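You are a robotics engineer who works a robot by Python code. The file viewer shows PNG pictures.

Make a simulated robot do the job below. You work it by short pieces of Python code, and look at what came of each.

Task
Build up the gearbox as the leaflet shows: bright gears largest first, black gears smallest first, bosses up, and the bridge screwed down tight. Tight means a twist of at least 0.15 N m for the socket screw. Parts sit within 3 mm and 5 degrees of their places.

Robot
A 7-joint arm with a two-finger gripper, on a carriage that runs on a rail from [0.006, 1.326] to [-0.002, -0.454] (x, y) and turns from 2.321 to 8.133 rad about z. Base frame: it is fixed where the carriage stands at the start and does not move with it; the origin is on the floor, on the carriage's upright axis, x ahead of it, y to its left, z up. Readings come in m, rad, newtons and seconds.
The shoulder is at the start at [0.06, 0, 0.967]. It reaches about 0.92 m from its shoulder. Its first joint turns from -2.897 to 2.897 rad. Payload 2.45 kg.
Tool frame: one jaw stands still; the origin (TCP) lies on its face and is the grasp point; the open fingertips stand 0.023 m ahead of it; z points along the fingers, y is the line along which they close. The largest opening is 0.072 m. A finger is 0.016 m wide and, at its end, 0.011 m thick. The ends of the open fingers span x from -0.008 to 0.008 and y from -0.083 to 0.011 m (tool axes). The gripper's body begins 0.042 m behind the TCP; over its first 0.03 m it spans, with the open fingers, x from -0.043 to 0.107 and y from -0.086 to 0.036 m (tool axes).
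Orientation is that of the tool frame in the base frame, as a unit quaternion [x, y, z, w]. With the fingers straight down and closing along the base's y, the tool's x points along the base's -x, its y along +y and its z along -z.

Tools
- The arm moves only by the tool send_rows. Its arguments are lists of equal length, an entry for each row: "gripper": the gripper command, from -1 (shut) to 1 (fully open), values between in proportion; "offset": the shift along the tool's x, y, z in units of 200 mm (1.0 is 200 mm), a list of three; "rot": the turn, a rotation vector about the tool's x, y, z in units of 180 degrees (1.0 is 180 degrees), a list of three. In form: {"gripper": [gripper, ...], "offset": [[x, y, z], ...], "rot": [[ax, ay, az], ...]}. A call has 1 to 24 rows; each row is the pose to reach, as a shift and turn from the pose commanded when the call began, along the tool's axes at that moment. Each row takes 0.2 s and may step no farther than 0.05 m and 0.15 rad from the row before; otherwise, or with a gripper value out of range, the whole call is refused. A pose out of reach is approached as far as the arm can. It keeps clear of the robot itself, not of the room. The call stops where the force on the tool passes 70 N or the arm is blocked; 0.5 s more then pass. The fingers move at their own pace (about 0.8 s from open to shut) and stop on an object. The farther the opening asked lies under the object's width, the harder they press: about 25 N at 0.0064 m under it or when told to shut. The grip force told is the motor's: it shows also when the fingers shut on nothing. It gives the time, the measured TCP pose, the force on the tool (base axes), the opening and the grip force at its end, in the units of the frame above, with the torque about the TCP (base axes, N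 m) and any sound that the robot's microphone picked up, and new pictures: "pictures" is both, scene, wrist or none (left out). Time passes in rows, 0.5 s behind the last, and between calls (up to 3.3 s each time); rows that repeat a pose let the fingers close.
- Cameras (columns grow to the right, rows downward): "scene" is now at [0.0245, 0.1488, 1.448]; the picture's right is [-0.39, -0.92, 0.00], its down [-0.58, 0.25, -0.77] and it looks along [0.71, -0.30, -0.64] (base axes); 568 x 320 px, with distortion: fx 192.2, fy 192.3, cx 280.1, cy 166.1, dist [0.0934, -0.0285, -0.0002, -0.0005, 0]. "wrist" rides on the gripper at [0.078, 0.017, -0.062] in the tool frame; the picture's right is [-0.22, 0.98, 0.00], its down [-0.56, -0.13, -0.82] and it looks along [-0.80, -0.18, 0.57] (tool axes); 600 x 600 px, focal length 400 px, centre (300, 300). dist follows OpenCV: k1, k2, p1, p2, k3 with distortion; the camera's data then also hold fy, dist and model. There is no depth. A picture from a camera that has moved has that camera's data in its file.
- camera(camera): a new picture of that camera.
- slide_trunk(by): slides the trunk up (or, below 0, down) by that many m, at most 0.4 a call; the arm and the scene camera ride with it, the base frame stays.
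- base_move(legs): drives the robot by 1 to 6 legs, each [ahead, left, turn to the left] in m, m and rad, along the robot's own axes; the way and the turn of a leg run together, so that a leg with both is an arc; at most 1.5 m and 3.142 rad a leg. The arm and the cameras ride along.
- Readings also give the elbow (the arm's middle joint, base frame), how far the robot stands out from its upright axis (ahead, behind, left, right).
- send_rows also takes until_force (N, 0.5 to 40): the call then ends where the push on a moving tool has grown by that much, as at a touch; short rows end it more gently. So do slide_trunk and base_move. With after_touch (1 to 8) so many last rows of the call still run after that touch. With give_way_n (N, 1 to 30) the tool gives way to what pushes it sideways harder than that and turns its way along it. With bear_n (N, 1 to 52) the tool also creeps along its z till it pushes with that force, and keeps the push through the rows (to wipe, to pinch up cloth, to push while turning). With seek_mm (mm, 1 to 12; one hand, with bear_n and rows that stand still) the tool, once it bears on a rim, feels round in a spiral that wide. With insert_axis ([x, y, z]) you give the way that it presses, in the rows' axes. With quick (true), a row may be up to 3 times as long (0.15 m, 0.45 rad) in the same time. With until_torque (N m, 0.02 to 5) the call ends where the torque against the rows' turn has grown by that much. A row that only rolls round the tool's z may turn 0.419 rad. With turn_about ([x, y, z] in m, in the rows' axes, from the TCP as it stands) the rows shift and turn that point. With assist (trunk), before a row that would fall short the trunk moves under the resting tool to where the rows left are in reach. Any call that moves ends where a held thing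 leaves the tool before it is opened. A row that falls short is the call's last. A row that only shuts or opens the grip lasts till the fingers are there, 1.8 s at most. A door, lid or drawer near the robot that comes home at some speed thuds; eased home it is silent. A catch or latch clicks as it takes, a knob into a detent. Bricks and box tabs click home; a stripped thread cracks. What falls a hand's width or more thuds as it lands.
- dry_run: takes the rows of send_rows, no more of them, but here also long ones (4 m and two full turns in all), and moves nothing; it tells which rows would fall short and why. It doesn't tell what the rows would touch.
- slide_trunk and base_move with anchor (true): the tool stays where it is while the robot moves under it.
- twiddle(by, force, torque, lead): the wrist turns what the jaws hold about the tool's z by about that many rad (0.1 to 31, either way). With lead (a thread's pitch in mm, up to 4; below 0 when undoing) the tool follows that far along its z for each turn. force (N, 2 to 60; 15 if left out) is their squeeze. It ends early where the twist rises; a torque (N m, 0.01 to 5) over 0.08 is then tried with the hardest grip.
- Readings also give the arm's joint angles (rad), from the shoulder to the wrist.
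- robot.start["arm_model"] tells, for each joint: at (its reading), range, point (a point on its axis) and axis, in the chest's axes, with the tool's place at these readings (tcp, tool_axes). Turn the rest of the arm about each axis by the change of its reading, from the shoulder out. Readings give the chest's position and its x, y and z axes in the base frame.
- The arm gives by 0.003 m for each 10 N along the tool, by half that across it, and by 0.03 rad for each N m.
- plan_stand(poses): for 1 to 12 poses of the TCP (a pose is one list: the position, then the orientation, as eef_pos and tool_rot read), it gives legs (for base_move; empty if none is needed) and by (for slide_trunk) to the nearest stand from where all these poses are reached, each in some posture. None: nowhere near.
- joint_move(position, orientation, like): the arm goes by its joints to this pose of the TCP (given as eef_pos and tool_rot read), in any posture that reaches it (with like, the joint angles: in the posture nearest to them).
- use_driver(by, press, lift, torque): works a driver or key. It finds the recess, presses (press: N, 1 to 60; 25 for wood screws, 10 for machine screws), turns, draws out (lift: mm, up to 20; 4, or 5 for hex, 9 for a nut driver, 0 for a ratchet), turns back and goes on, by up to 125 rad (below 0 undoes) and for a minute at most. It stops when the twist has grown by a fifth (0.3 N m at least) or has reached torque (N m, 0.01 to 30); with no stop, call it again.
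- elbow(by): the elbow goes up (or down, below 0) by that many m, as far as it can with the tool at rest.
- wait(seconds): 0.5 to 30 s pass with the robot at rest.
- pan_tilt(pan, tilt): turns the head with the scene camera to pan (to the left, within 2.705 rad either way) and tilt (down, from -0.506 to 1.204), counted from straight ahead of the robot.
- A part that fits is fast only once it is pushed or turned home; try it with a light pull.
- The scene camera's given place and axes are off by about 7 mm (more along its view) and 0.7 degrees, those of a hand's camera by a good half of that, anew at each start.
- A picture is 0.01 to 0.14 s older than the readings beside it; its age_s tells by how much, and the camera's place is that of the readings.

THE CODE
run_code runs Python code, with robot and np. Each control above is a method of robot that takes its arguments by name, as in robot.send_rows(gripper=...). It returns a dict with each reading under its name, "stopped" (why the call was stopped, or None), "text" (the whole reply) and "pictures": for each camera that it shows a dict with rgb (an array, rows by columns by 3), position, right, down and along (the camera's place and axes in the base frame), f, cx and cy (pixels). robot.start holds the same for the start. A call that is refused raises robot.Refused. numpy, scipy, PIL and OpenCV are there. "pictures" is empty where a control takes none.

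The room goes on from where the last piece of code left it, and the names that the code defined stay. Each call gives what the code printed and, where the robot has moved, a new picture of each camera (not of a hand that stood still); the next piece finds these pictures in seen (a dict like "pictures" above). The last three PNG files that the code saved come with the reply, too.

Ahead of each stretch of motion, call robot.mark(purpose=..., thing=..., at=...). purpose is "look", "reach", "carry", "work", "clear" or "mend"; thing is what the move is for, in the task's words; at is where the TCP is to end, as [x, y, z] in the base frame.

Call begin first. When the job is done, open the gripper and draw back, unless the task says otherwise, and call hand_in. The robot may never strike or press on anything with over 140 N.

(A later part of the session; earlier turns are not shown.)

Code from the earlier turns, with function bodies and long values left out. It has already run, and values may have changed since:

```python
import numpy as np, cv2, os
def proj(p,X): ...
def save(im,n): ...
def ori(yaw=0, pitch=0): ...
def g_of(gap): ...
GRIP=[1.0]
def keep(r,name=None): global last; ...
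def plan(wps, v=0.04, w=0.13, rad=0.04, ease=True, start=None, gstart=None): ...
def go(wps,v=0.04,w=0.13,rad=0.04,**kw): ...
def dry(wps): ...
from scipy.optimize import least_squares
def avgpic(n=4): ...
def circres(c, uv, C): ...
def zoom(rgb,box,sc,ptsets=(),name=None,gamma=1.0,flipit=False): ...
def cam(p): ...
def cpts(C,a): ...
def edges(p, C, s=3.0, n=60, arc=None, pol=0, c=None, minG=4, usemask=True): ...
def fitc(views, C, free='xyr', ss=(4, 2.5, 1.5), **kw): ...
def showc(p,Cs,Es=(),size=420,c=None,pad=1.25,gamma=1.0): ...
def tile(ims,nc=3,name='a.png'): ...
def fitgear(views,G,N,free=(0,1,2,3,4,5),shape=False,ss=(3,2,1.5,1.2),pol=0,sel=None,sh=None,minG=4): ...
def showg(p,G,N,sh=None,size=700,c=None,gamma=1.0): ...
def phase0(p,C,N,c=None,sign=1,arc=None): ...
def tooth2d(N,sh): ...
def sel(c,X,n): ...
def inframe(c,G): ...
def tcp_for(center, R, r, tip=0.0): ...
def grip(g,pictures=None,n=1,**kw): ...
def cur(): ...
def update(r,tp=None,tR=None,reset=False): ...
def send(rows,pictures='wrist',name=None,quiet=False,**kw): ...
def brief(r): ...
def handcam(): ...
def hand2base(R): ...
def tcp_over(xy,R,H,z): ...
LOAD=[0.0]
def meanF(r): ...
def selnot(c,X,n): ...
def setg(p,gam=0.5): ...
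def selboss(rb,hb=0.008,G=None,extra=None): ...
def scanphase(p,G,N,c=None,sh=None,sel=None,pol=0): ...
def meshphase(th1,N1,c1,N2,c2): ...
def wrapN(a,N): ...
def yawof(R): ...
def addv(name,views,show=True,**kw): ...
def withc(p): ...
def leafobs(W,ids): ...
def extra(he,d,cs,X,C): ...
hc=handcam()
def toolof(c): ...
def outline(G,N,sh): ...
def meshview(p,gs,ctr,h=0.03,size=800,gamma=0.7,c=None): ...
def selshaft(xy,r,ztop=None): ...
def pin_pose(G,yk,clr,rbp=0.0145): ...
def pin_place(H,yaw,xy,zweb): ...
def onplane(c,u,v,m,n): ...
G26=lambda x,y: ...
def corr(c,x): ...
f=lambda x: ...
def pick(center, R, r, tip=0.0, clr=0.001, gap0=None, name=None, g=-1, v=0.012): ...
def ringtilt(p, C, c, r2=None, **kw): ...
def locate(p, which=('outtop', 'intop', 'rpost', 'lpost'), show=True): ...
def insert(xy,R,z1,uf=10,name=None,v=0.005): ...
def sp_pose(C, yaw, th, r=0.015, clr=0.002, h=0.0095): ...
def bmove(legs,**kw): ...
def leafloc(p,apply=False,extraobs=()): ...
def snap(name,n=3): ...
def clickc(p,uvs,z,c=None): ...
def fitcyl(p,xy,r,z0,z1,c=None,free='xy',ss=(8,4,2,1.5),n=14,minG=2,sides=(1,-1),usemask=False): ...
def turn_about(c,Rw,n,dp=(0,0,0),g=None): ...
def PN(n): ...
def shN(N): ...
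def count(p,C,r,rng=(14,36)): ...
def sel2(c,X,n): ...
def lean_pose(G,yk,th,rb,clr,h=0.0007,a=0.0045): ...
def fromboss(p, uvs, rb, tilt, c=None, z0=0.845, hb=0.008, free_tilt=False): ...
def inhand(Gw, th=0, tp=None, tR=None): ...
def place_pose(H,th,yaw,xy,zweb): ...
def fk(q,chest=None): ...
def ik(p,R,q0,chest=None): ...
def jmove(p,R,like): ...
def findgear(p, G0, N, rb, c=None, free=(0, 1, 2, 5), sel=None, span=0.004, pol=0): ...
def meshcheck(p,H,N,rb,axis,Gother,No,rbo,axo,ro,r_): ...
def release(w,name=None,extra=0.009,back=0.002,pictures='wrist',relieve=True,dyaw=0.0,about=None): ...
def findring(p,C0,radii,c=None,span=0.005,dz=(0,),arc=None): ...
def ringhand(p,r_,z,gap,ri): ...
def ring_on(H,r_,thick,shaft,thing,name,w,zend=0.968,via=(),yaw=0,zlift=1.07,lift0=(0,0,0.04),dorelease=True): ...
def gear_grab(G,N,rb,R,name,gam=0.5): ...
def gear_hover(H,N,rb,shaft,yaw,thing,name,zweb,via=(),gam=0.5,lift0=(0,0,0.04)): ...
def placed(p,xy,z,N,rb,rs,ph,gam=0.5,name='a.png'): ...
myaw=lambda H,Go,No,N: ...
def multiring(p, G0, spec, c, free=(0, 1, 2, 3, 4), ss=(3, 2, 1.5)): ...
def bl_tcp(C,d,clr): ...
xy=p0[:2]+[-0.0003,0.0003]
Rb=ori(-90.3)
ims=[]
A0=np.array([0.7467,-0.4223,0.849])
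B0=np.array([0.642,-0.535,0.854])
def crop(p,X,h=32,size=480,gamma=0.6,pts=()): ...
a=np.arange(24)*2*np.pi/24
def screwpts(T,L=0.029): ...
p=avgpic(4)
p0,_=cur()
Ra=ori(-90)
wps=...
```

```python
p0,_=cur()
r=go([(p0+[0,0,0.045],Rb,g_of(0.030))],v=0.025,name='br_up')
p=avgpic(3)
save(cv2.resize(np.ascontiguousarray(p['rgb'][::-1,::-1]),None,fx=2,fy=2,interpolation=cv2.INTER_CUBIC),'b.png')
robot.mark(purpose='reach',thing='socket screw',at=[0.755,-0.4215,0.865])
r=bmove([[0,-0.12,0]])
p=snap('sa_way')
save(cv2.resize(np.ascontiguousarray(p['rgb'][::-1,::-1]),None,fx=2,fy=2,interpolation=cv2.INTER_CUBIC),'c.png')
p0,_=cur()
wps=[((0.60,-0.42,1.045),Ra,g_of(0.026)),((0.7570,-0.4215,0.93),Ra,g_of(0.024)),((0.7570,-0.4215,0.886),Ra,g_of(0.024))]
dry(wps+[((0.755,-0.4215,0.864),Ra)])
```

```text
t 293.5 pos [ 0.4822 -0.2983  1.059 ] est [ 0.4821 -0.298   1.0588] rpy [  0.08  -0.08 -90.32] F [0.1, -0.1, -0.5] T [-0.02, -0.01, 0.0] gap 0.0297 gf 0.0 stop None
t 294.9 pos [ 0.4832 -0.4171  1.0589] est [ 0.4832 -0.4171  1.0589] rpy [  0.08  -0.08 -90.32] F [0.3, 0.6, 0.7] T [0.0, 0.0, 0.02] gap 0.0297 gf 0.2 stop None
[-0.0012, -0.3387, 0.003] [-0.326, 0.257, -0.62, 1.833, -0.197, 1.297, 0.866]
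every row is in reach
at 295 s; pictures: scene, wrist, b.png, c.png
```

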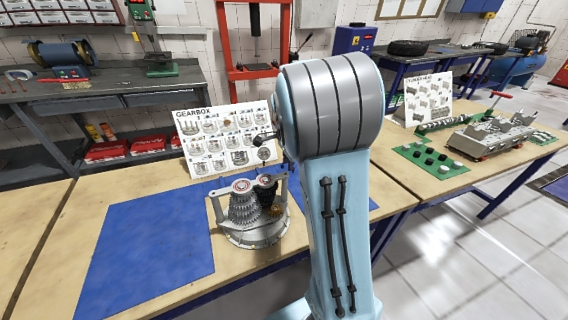

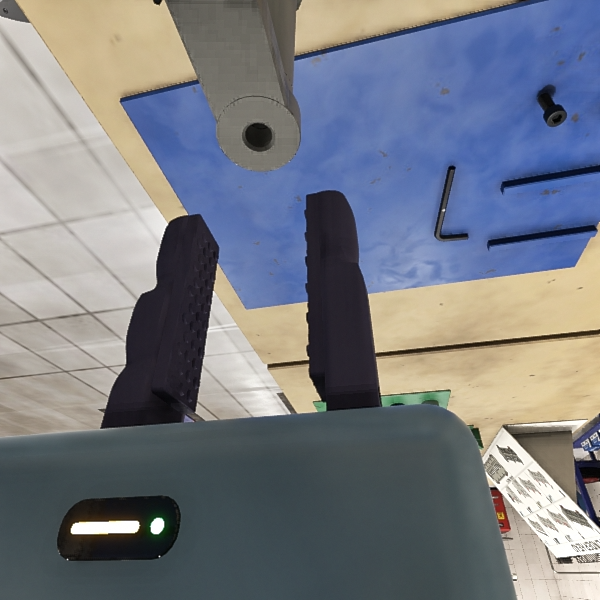

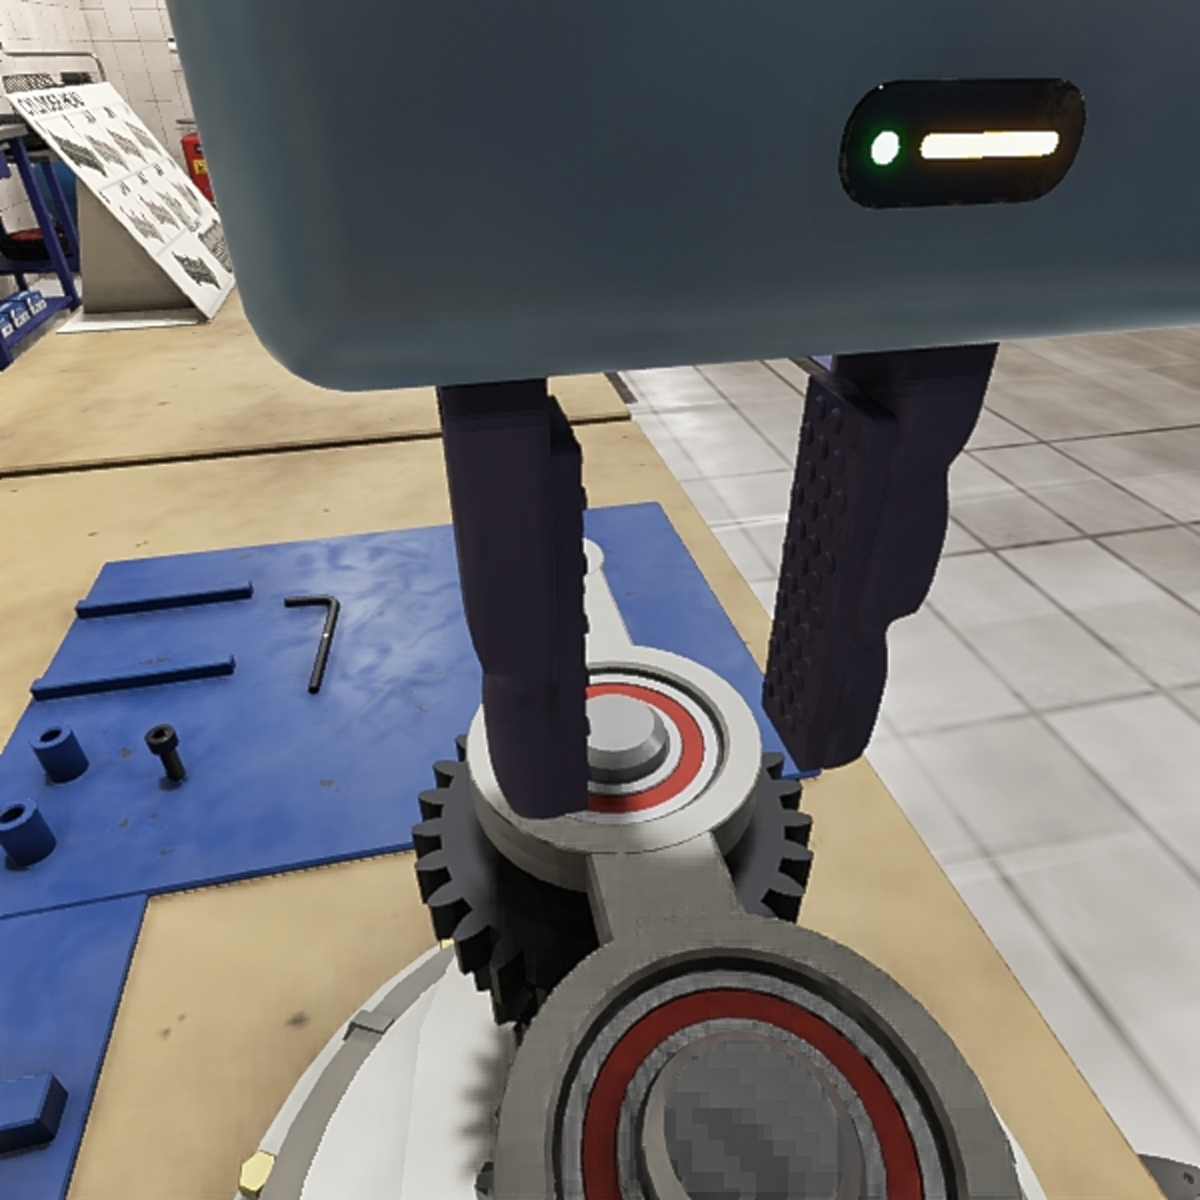

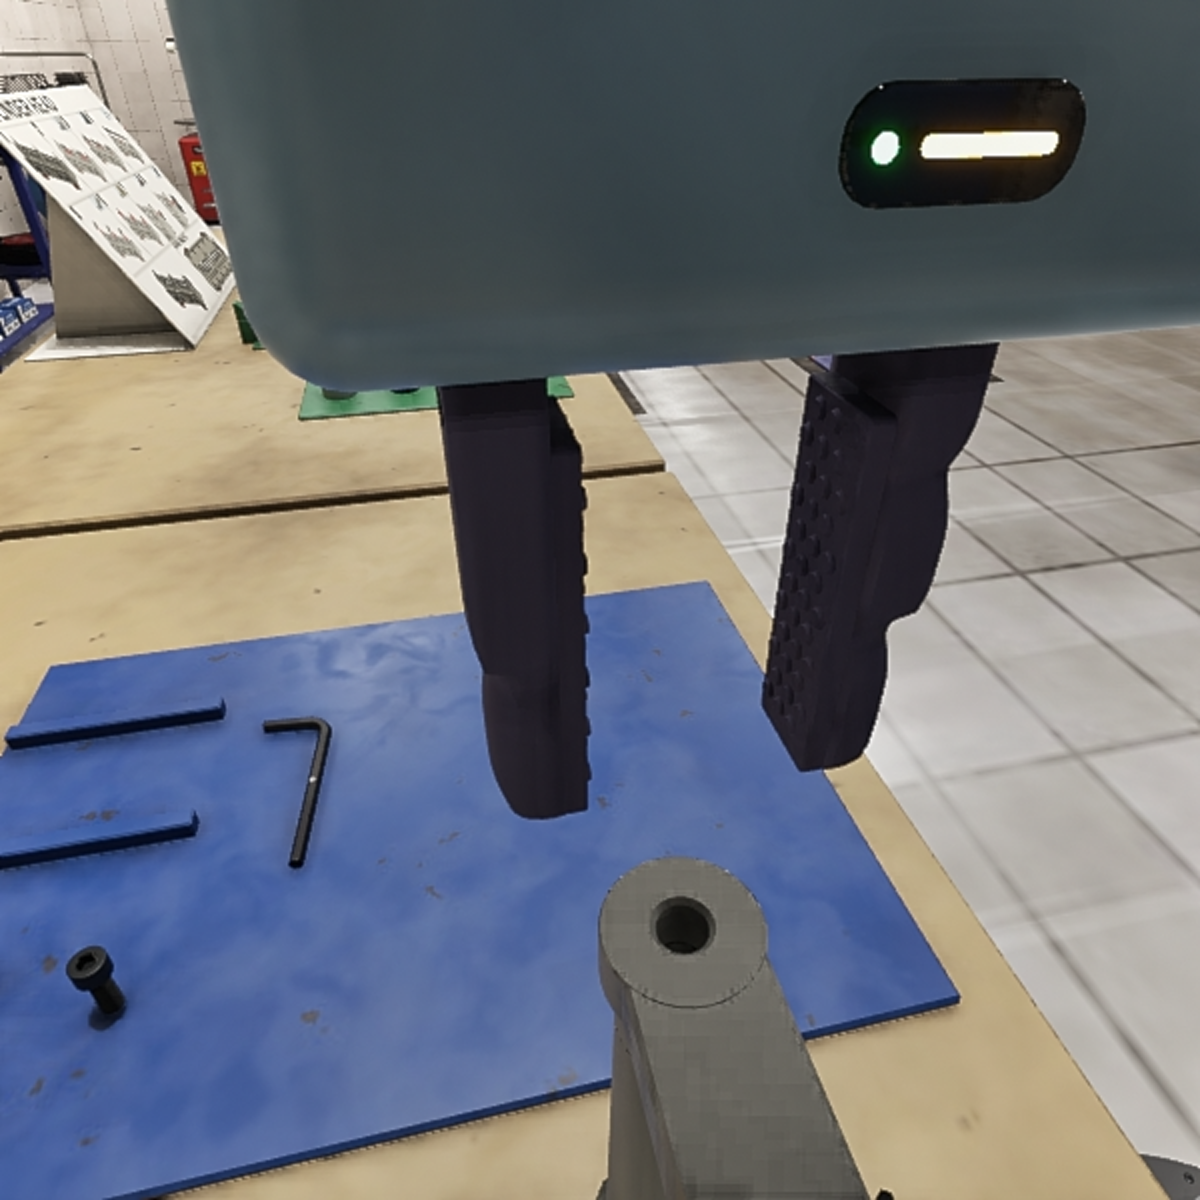

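```python
p=PN('sa_way'); setg(p,0.7)
C1,E1,q=fitc([p],[0.4672,-0.4079,1.003,0.014],'xyr',ss=(6,2,1.5),minG=2,arc=(60,300)); print('end',C1,q)
C2,E2,q=fitc([p],[C1[0],C1[1],1.003,0.0052],'xyr',ss=(2,1.5,1),minG=2); print('chamfer',C2,q)
C3,E3,q=fitc([p],[C1[0],C1[1],1.0022,0.0043],'xyr',ss=(1.5,1),minG=2,pol=1); print('hole',C3,q)
tile([showc(p,[C1,C2,C3],E1+E2+E3,size=700,pad=1.2,gamma=0.6),showc(p,[[C3[0],C3[1],0.9907,0.0043],C2],size=700,pad=1.2,gamma=0.4)],2,'a.png')
r=go(wps,v=0.04,rad=0.04,name='sa_pre'); p=avgpic(5); print(r['joint angles'])
save(cv2.resize(np.ascontiguousarray(p['rgb'][::-1,::-1]),None,fx=2,fy=2,interpolation=cv2.INTER_CUBIC),'b.png')
```

```text
end [ 0.4687 -0.4088  1.003   0.014 ] (60, 0.23)
chamfer [ 0.4685 -0.4093  1.003   0.0053] (56, 0.28)
hole [ 0.4686 -0.4089  1.0022  0.0044] (60, 0.08)
t 298.2 pos [ 0.7546 -0.4213  0.8851] est [ 0.7553 -0.421   0.8855] rpy [ -0.16   0.   -90.  ] F [-0.1, 0.4, 0.0] T [0.02, -0.04, 0.0] gap 0.024 gf 0.1 stop None
[-0.028, 1.131, -0.459, 0.744, -0.049, 1.593, 0.812]
at 298 s; pictures: scene, wrist, a.png, b.png
```

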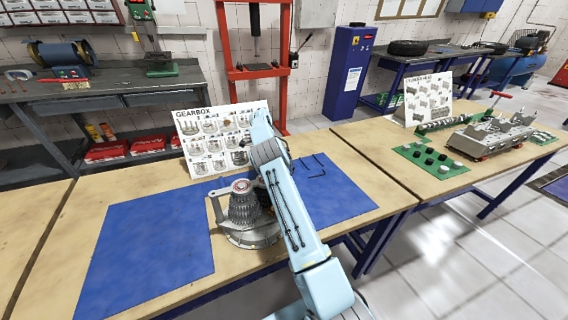

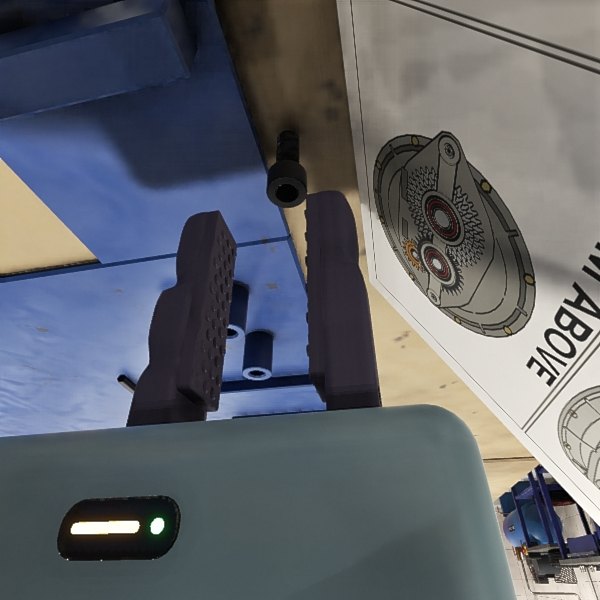

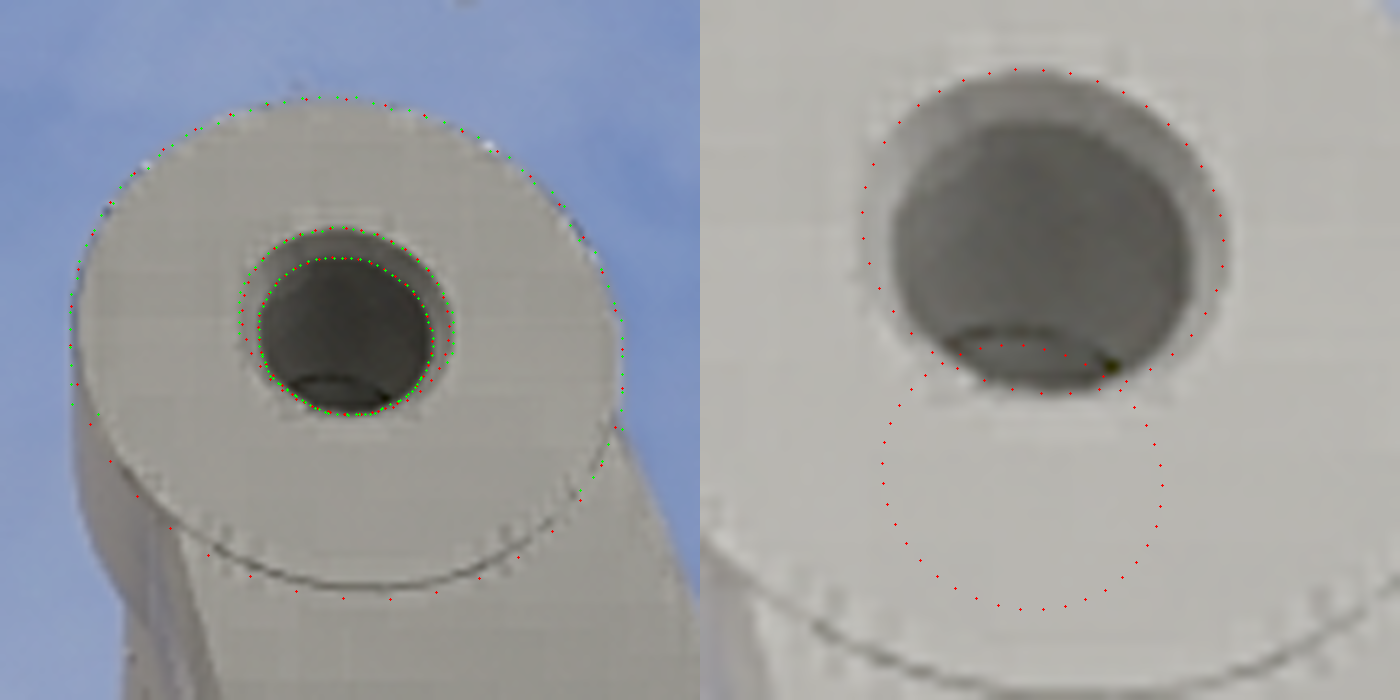

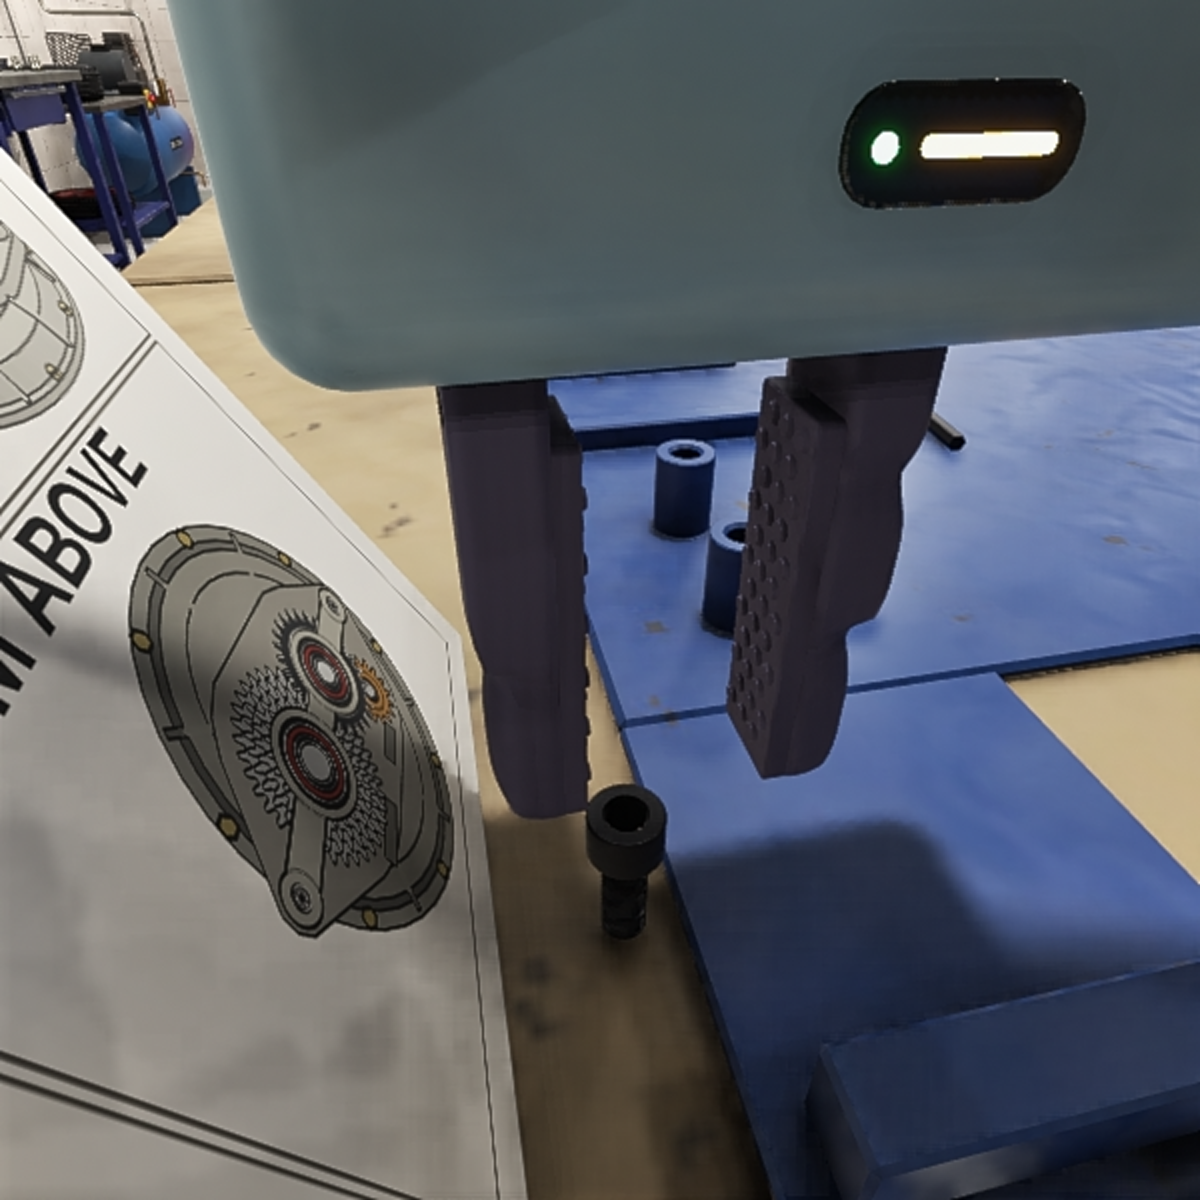

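```python
def fitscrew(views,T,hh=0.008,rh=0.0065,free='xyz',ss=(4,2,1.5),L=0.028,tip=True):
    T=np.array(T,float); ix=['xyz'.index(k) for k in free if k in 'xyz']; ex=[k for k in free if k in 'hr']; par=dict(h=hh,r=rh)
    def spec(T,par): return [(np.r_[T-[0,0,0.0003],par['r']],(95,265)),(np.r_[T-[0,0,par['h']],par['r']],(-85,-50)),(np.r_[T-[0,0,par['h']],par['r']],(50,85))]
    for s_ in ss:
        E=[[edges(p,C,s=s_,arc=arc,pol=1,c=c,minG=2,n=24 if i==0 else 6,usemask=False) for i,(C,arc) in enumerate(spec(T,par))] for p,c in views]
        def f(x):
            T_=T.copy();T_[ix]=x[:len(ix)]; pr={**par,**dict(zip(ex,x[len(ix):]))}
            return np.concatenate([circres(c,e,C) for (p,c),Ev in zip(views,E) for e,(C,arc) in zip(Ev,spec(T_,pr)) if len(e)])
        sol=least_squares(f,np.r_[T[ix],[par[k] for k in ex]],loss='cauchy',f_scale=0.4,x_scale=0.001); T[ix]=sol.x[:len(ix)]; par.update(zip(ex,sol.x[len(ix):]))
    print(T,par,len(sol.fun),np.median(abs(sol.fun)).round(2))
    ims=[showc(p,[np.r_[T,par['r']],np.r_[T-[0,0,par['h']],par['r']],np.r_[T-[0,0,L],0.0033]],Ev,c=c,size=500,gamma=0.5,pad=1.2) for (p,c),Ev in zip(views,E)]
    return T,par,ims
V=[(setg(PN(n),0.5),cam(PN(n))) for n in('sa_pre','br_pre','br_g')]
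T,par,ims=fitscrew(V,[0.748,-0.4213,0.8485],free='xyzhr')
T1,par1,ims1=fitscrew(V[:1],T,hh=par['h'],rh=par['r'],free='xy')
T2,par2,ims2=fitscrew(V[:1],T,hh=par['h'],rh=0.0065,free='xyz')
tile(ims+ims1+ims2,3,'a.png')
```

```text
[ 0.7481 -0.4222  0.8485] {'h': np.float64(0.007706777324410662), 'r': np.float64(0.006473937355509072)} 103 0.17
[ 0.748  -0.4222  0.8485] {'h': np.float64(0.007706777324410662), 'r': np.float64(0.006473937355509072)} 35 0.14
[ 0.7481 -0.4221  0.8487] {'h': np.float64(0.007706777324410662), 'r': 0.0065} 35 0.12
at 298 s; pictures: a.png
```

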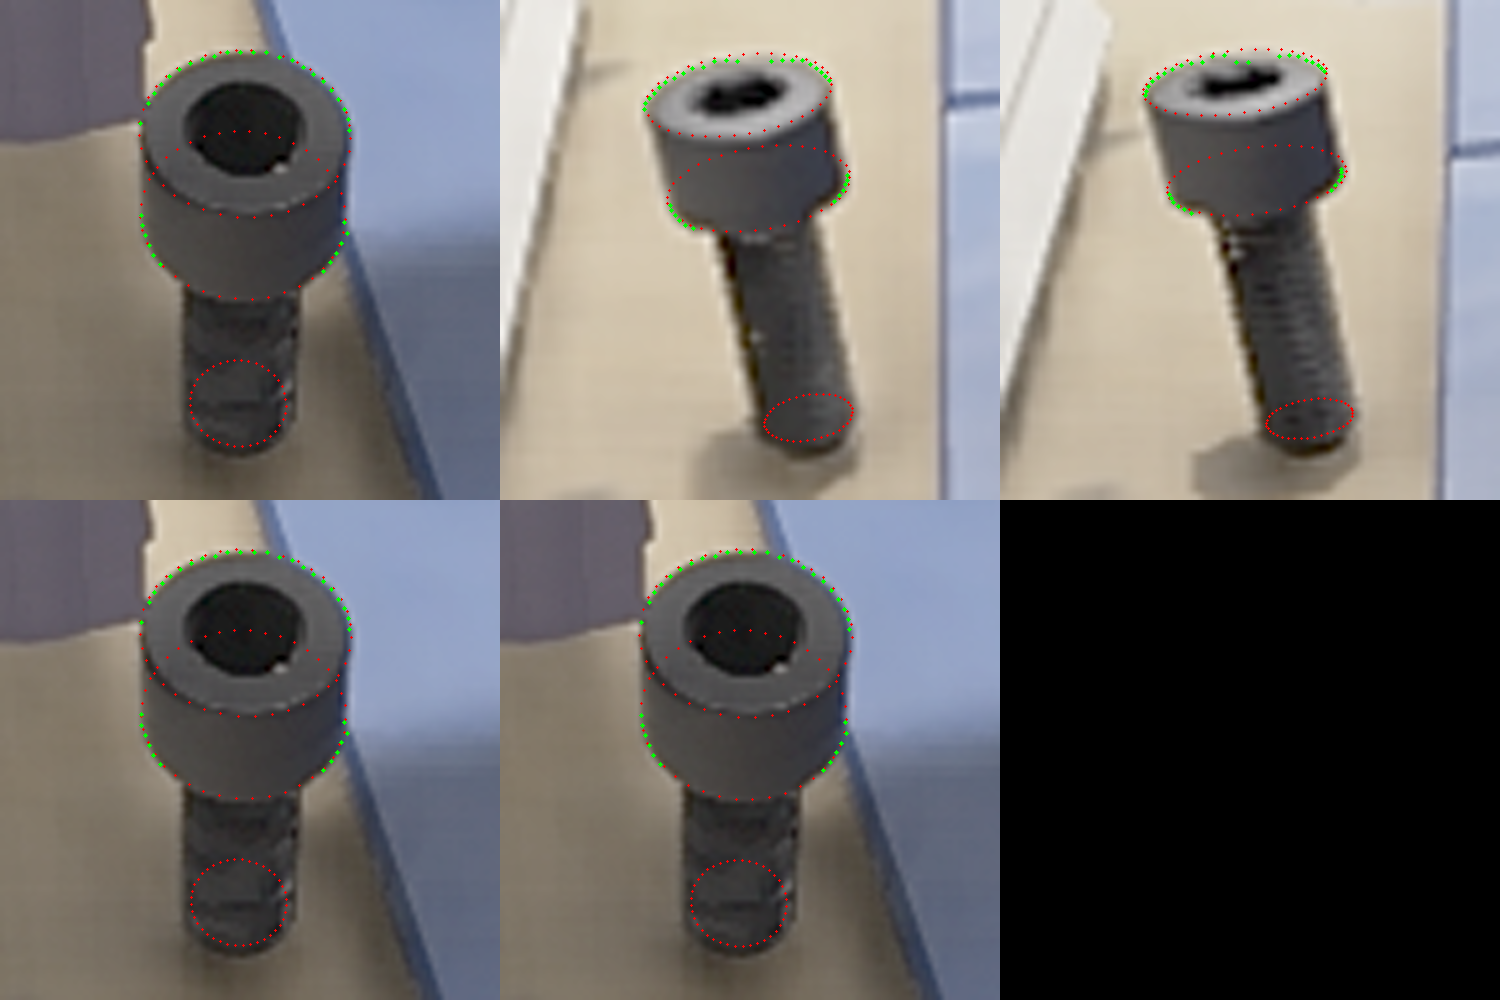

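```python
TA=np.array([0.748,-0.4222,0.8485])
r=go([((0.7560,TA[1],0.874),Ra,g_of(0.022)),((0.7553,TA[1],0.8655),Ra,g_of(0.020))],v=0.009,rad=0.004,name='sa_dn')
p=avgpic(5); setg(p,0.5)
Hh,par_,ims=fitscrew([(p,hc)],[0,-0.0072,-0.017],hh=0.0077,free='xy',ss=(3,2,1.5))
tile(ims+[crop(p,TA,h=70,size=500,gamma=0.6)],2,'a.png')
```

```text
t 299.4 pos [ 0.7567 -0.421   0.8662] est [ 0.7559 -0.422   0.8657] rpy [  0.08  -0.24 -89.84] F [0.6, -0.6, 0.2] T [-0.01, 0.04, 0.02] gap 0.0207 gf 0.0 stop None
[ 0.0003 -0.0078 -0.017 ] {'h': 0.0077, 'r': 0.0065} 35 0.16
at 299 s; pictures: scene, wrist, a.png
```

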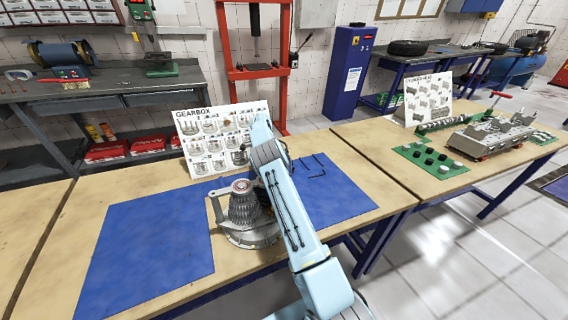

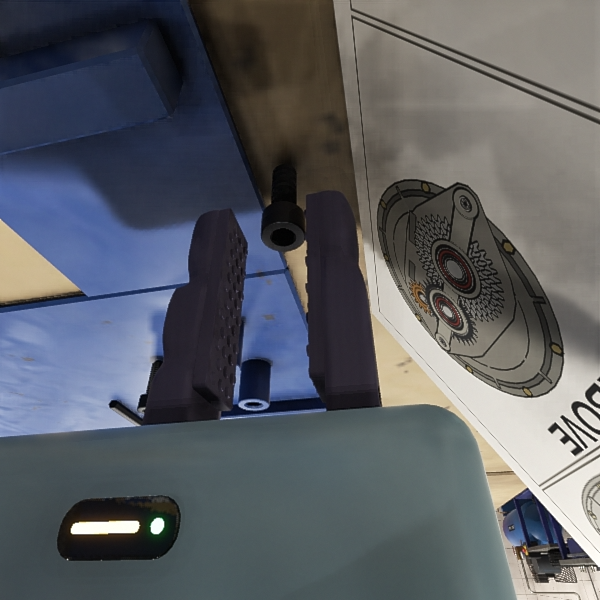

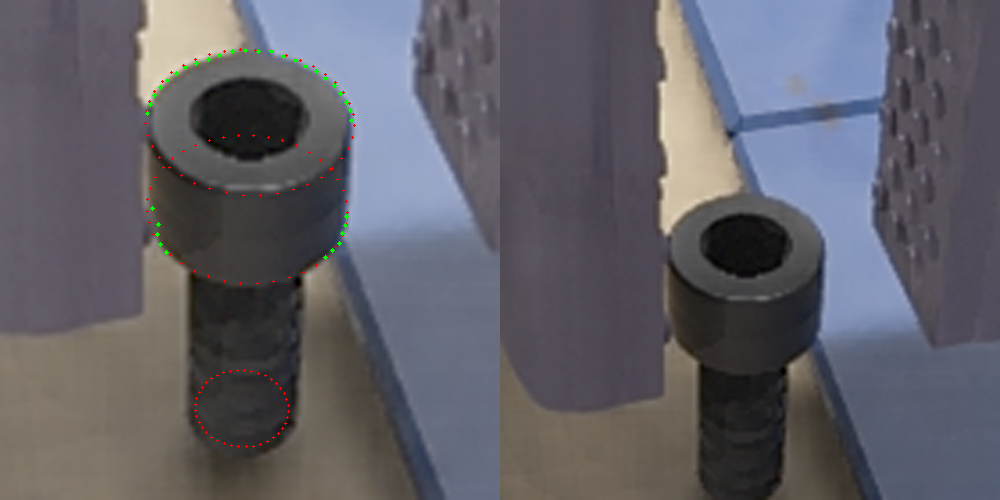

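```python
p0,Rc=cur(); pg=p0+[-0.0010,-0.0003,0]
r=send([(pg,Ra,GRIP[0]),(pg,Ra,GRIP[0]),(pg,Ra,-1)],name='sa_g')
p=avgpic(5); setg(p,0.5)
Hh,par_,ims=fitscrew([(p,hc)],[0,-0.0063,-0.017],hh=0.0077,free='xy',ss=(3,2,1.5),L=0.029)
tile(ims+[crop(p,TA,h=70,size=500,gamma=0.6)],2,'a.png')
```

```text
t 300.5 pos [ 0.7542 -0.4212  0.8652] est [ 0.7548 -0.4221  0.8655] rpy [  0.16  -0.16 -89.84] F [0.6, 0.0, -0.1] T [-0.01, 0.0, -0.03] gap 0.0121 gf 25.0 stop None
   | mean force: [-0.02, 0.05, 0.04]
[ 0.0006 -0.0065 -0.017 ] {'h': 0.0077, 'r': 0.0065} 26 0.15
at 301 s; pictures: scene, wrist, a.png
```

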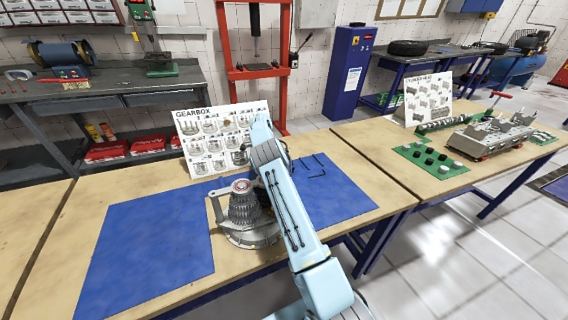

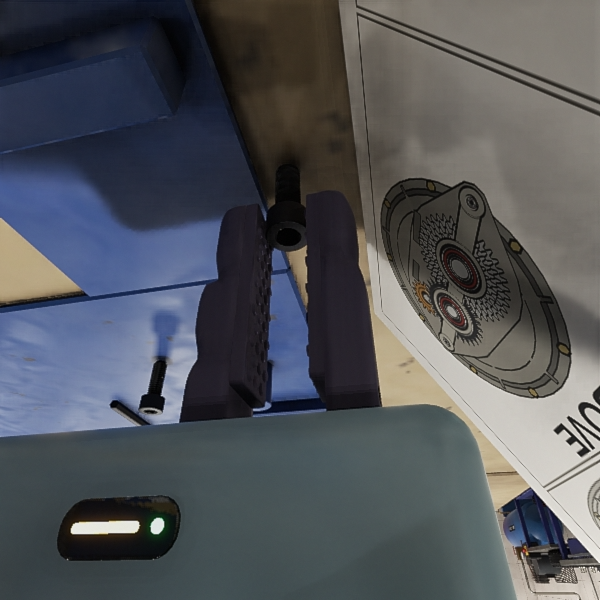

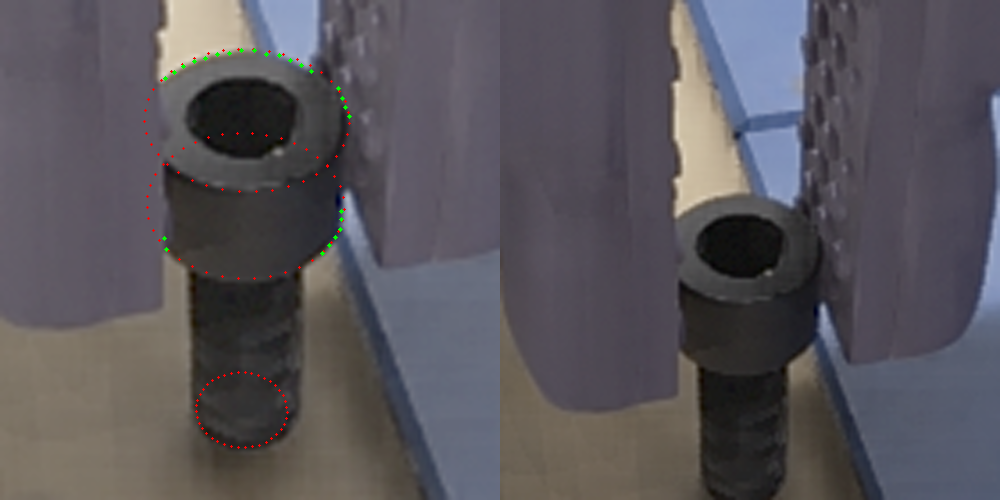

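```python
LOAD[0]=0.1
HR=np.array([0.4682,-0.4086]); Hs_=np.array([0.0005,-0.0065,-0.046])
tg=tcp_over(HR,Ra,Hs_,1.054); print(tg)
p0,_=cur()
wps=[(p0+[-0.002,0,0.04],Ra),((0.66,-0.415,1.04),Ra),((0.52,tg[1],1.08),Ra),((tg[0],tg[1],1.076),Ra),(tg,Ra)]
dry(wps)
robot.mark(purpose='carry',thing='socket screw',at=[float(tg[0]),float(tg[1]),1.036])
rows=plan(wps,v=0.04,rad=0.04)
r=send(rows+[rows[-1]],name='sa_h'); p=avgpic(6); print(r['joint angles'],r["joints allow a turn about the tool's z of"])
save(cv2.resize(np.ascontiguousarray(p['rgb'][::-1,::-1]),None,fx=2,fy=2,interpolation=cv2.INTER_CUBIC),'b.png')
```

```text
[ 0.4747 -0.4081  1.054 ]
every row is in reach
t 303.3 pos [ 0.4737 -0.4082  1.0535] est [ 0.4741 -0.4084  1.0536] rpy [ -0.     0.16 -90.32] F [-0.5, -0.4, 0.0] T [0.03, -0.01, 0.01] gap 0.0121 gf 25.5 stop None
[-0.325, 0.234, -0.586, 1.871, -0.206, 1.271, 0.908] [4.014, -4.014]
at 303 s; pictures: scene, wrist, b.png
```

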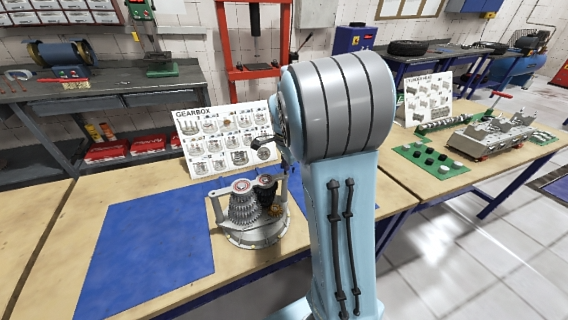

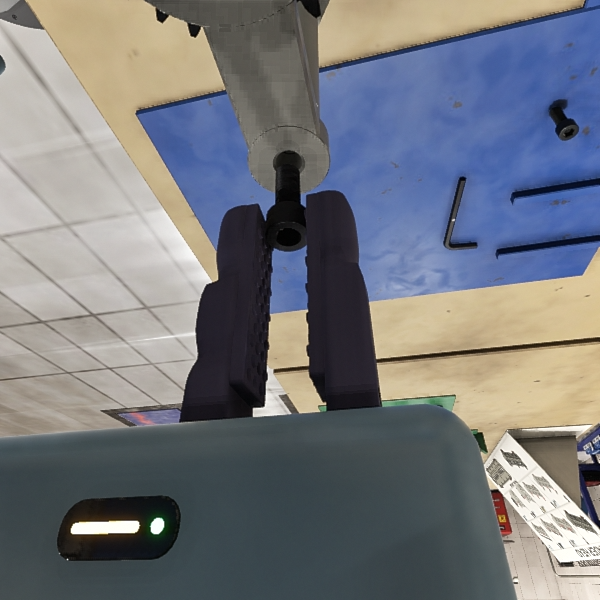

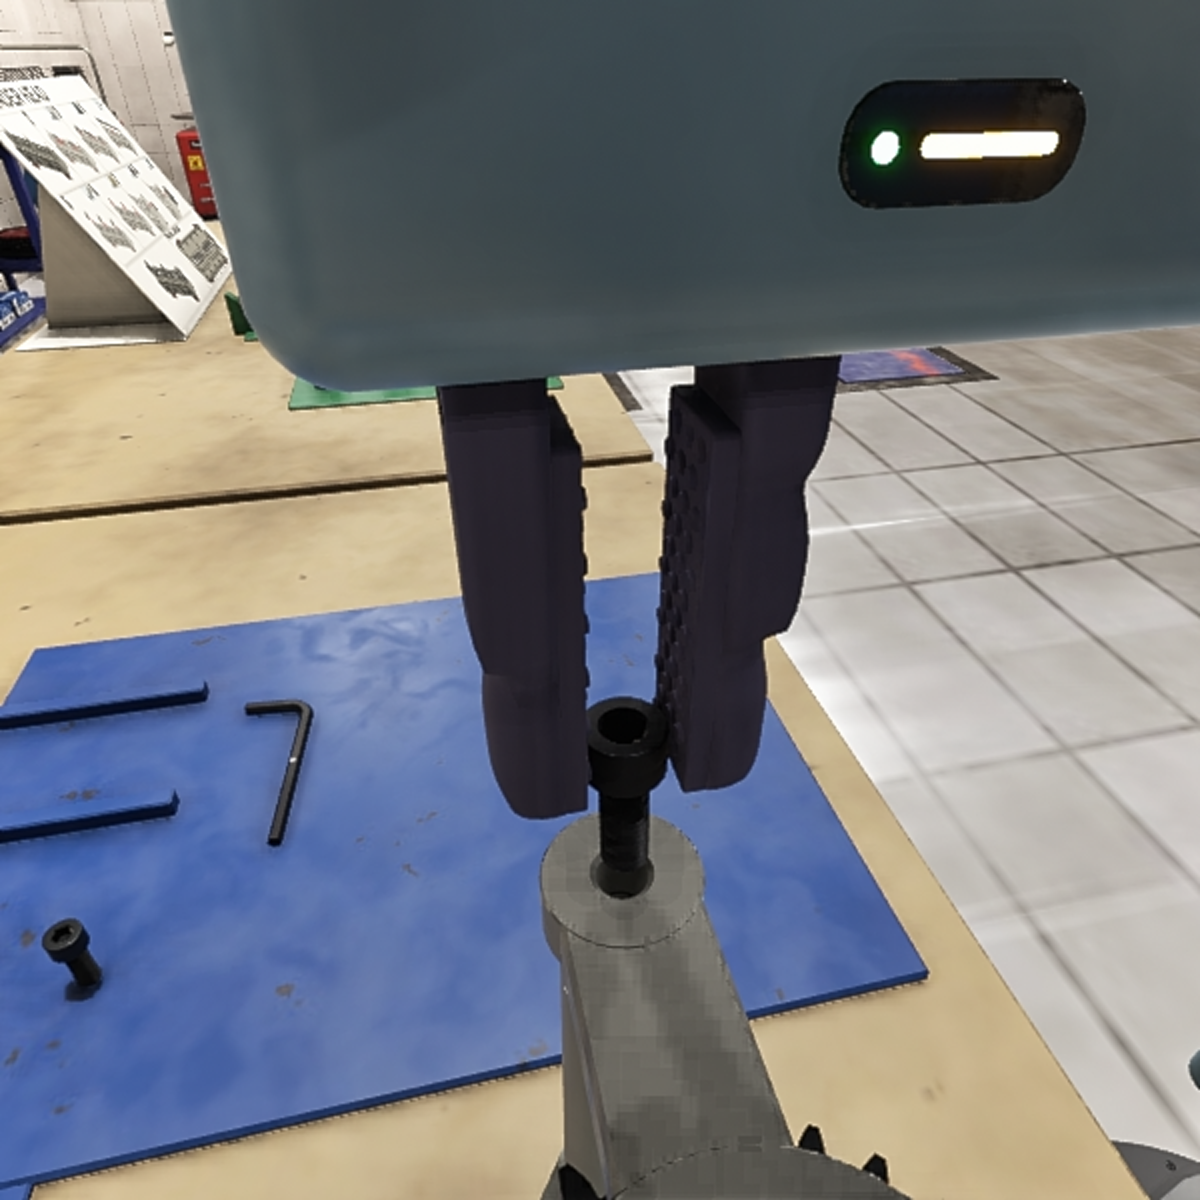

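```python
p=PN('sa_h'); setg(p,0.6); c=cam(p); tp,tR=toolof(c)
C1,E1,q=fitc([p],[0.4682,-0.4086,1.003,0.0139],'xy',ss=(5,2,1.5),minG=2,arc=(75,150),usemask=False)
def fitarcs(p,C,arcs,free,c,ss=(4,2,1.5),**kw):
    C=np.array(C,float); ix=['xyzr'.index(k) for k in free]
    for s_ in ss:
        E=np.vstack([edges(p,C,s=s_,arc=a_,c=c,n=max(6,int((a_[1]-a_[0])/5)),usemask=False,**kw) for a_ in arcs])
        def f(x):
            D=C.copy();D[ix]=x; return circres(c,E,D)
        sol=least_squares(f,C[ix],loss='cauchy',f_scale=0.4,x_scale=0.001); C[ix]=sol.x
    return C,E,(len(E),round(float(np.median(abs(sol.fun))),2))
C1,E1,q=fitarcs(p,[0.4682,-0.4086,1.003,0.0139],[(80,150),(210,280)],'xy',c,minG=2); print('end',C1,q)
C3,E3,q=fitarcs(p,[C1[0],C1[1],1.003,0.0053],[(60,120),(240,300)],'xy',c,ss=(2,1.5),minG=2,pol=1); print('chamfer',C3,q)
Hh,par_,ims=fitscrew([(p,hc)],[0,-0.0063,-0.017],hh=0.0077,free='xy',ss=(3,2,1.5),L=0.029)
a=np.arange(30)*2*np.pi/30
sp=[tp+hand2base(tR).apply(np.vstack([cpts(np.r_[Hh[:2],z_,r_],a) for z_,r_ in((-0.017,0.0065),(-0.045,0.004),(-0.046,0.0033))]))]
tile([showc(p,[C1,C3],[E1,E3],size=700,gamma=0.6),crop(p,np.r_[C1[:2],1.018],h=60,size=700,gamma=0.45,pts=sp)],2,'a.png')
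print('screw axis',tp+hand2base(tR).apply([Hh[0],Hh[1],-0.046]))
```

```text
end [ 0.4678 -0.4085  1.003   0.0139] (28, 0.22)
chamfer [ 0.4677 -0.4087  1.003   0.0053] (24, 0.36)
[ 0.0006 -0.0065 -0.017 ] {'h': 0.0077, 'r': 0.0065} 23 0.11
screw axis [ 0.4676 -0.4089  1.0076]
at 303 s; pictures: a.png
```

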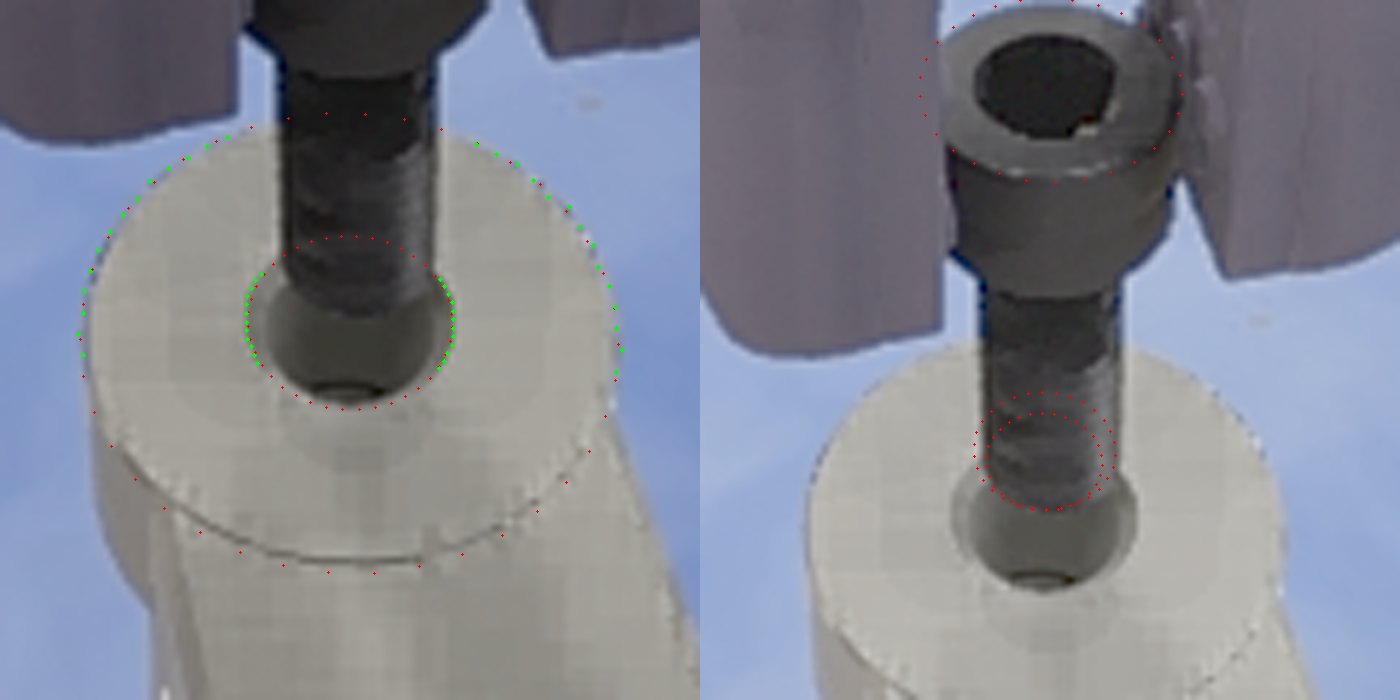

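```python
p0,_=cur(); xy=p0[:2]+[0.0004,0.0003]
Ra=ori(-90.2)
r=insert(xy,Ra,1.029,uf=5,name='sa_in',v=0.004); p=avgpic(6); setg(p,0.6)
Hh,par_,ims=fitscrew([(p,hc)],[0,-0.0063,-0.017],hh=0.0077,free='xy',ss=(3,2,1.5),L=0.029)
tile([cv2.resize(ims[0],(700,700)),crop(p,np.r_[C1[:2],1.012],h=70,size=700,gamma=0.5)],2,'a.png')
```

```text
t 305.4 pos [ 0.4753 -0.4088  1.0332] est [ 0.4751 -0.4089  1.0326] rpy [  0.08   0.08 -90.32] F [0.5, -0.1, -0.2] T [0.04, 0.04, -0.01] gap 0.0121 gf 24.9 stop stopped in row 8: the force on the tool changed by as much as was asked; the commanded pose now lies on the row's line, as far along as the tool got
   | stopped in row 8: the force on the tool changed by as much as was asked; the commanded pose now lies on the row's line, as far along as the tool got
[ 0.0006 -0.0064 -0.017 ] {'h': 0.0077, 'r': 0.0065} 25 0.17
at 305 s; pictures: scene, wrist, a.png
```

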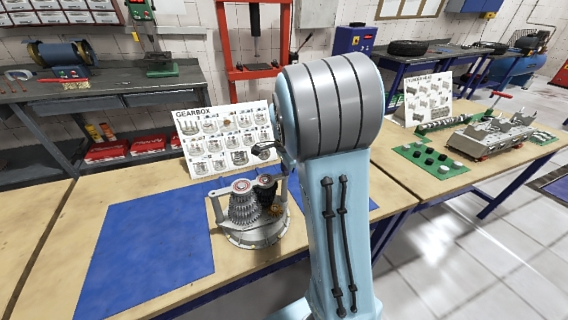

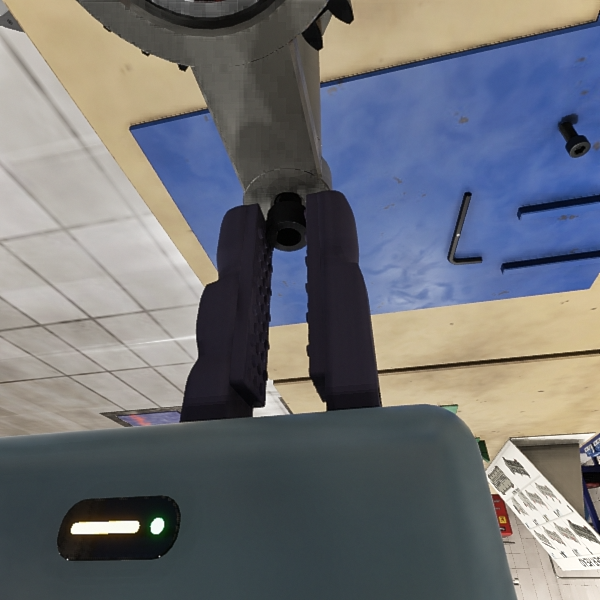

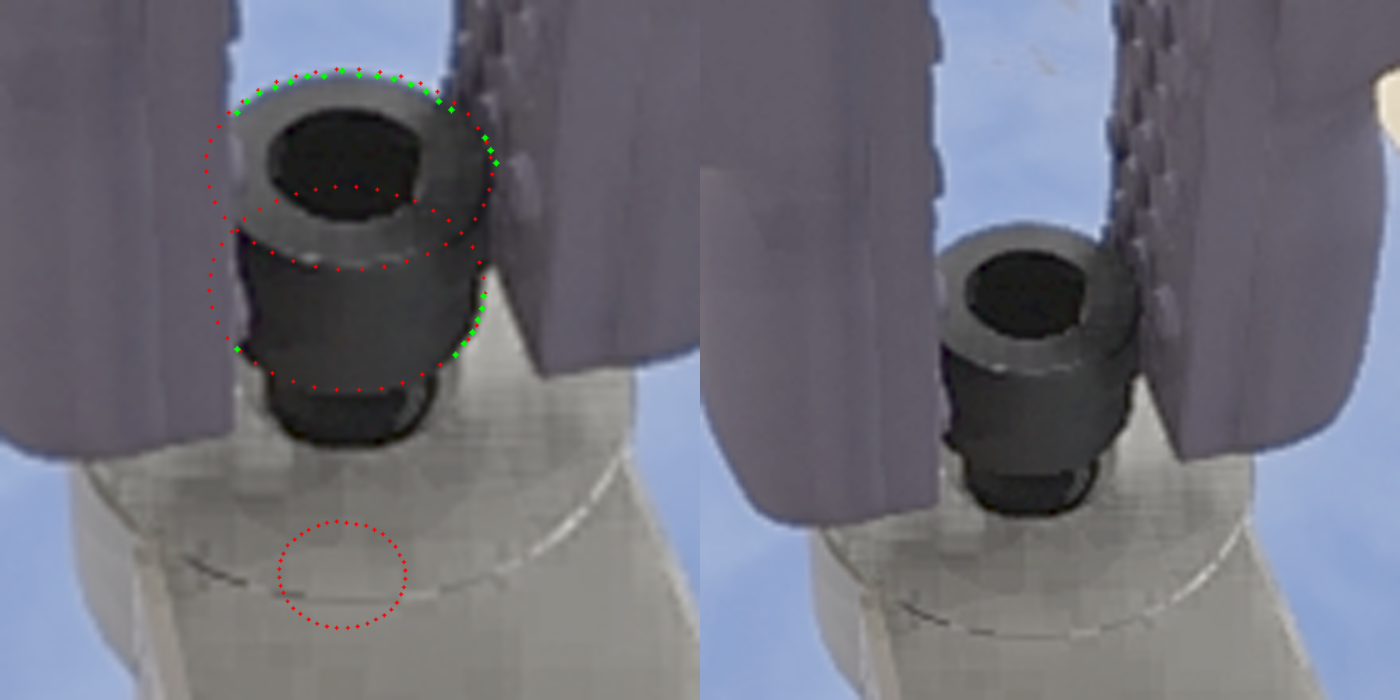

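```python
LOAD[0]=0
p0,_=cur()
robot.mark(purpose='work',thing='socket screw',at=[float(p0[0]),float(p0[1]),1.028])
r=keep(robot.twiddle(by=12,force=15,torque=0.25,lead=1.25)); update(r,reset=True); brief(r); print(r['text'])
p=snap('sa_t1',5); setg(p,0.6)
save(cv2.resize(np.ascontiguousarray(p['rgb'][::-1,::-1]),None,fx=2,fy=2,interpolation=cv2.INTER_CUBIC),'b.png')
save(crop(p,np.r_[C1[:2],1.008],h=70,size=700,gamma=0.5),'a.png')
```

```text
t 332.8 pos [ 0.463  -0.4067  1.0322] est [ 0.4631 -0.4066  1.0322] rpy [ 1.2   0.23 60.16] F [-1.6, -1.0, 0.1] T [-0.02, -0.01, -0.02] gap 0.0121 gf 25.0 stop the arm has no room for the strokes
   | fingers rolled: 4.067
   | strokes: 5
   | stopped: the arm has no room for the strokes
time_s: 332.8
eef_pos: [0.463, -0.4067, 1.0322]
tool_rot: [-0.501, 0.865, 0.008, -0.007]
contact_force: [-1.6, -1.0, 0.1]
torque: [-0.02, -0.01, -0.02]
finger_gap: 0.0121
grip_force: 25.0
joint angles: [-0.693, 1.309, -2.059, 1.941, 0.141, 2.475, 2.873]
elbow: [0.3783, -0.121, 1.0917]
trunk travel left (down, up): [-0.452, 0.138]
robot x, y, heading: [-0.0012, -0.3394, 0.003]
stands out: [0.544, 0.228, 1.877, 0.324]
chest position: [-0.0022, -0.3403, 0.9679]
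chest axes: [[1.0, 0.0028, 0.0], [-0.0028, 1.0, 0.0001], [0.0, -0.0001, 1.0]]
head pan, tilt: [-0.401, 0.688]
fingers rolled: 4.067
strokes: 5
stopped: the arm has no room for the strokes
at 333 s; pictures: scene, wrist, b.png, a.png
```

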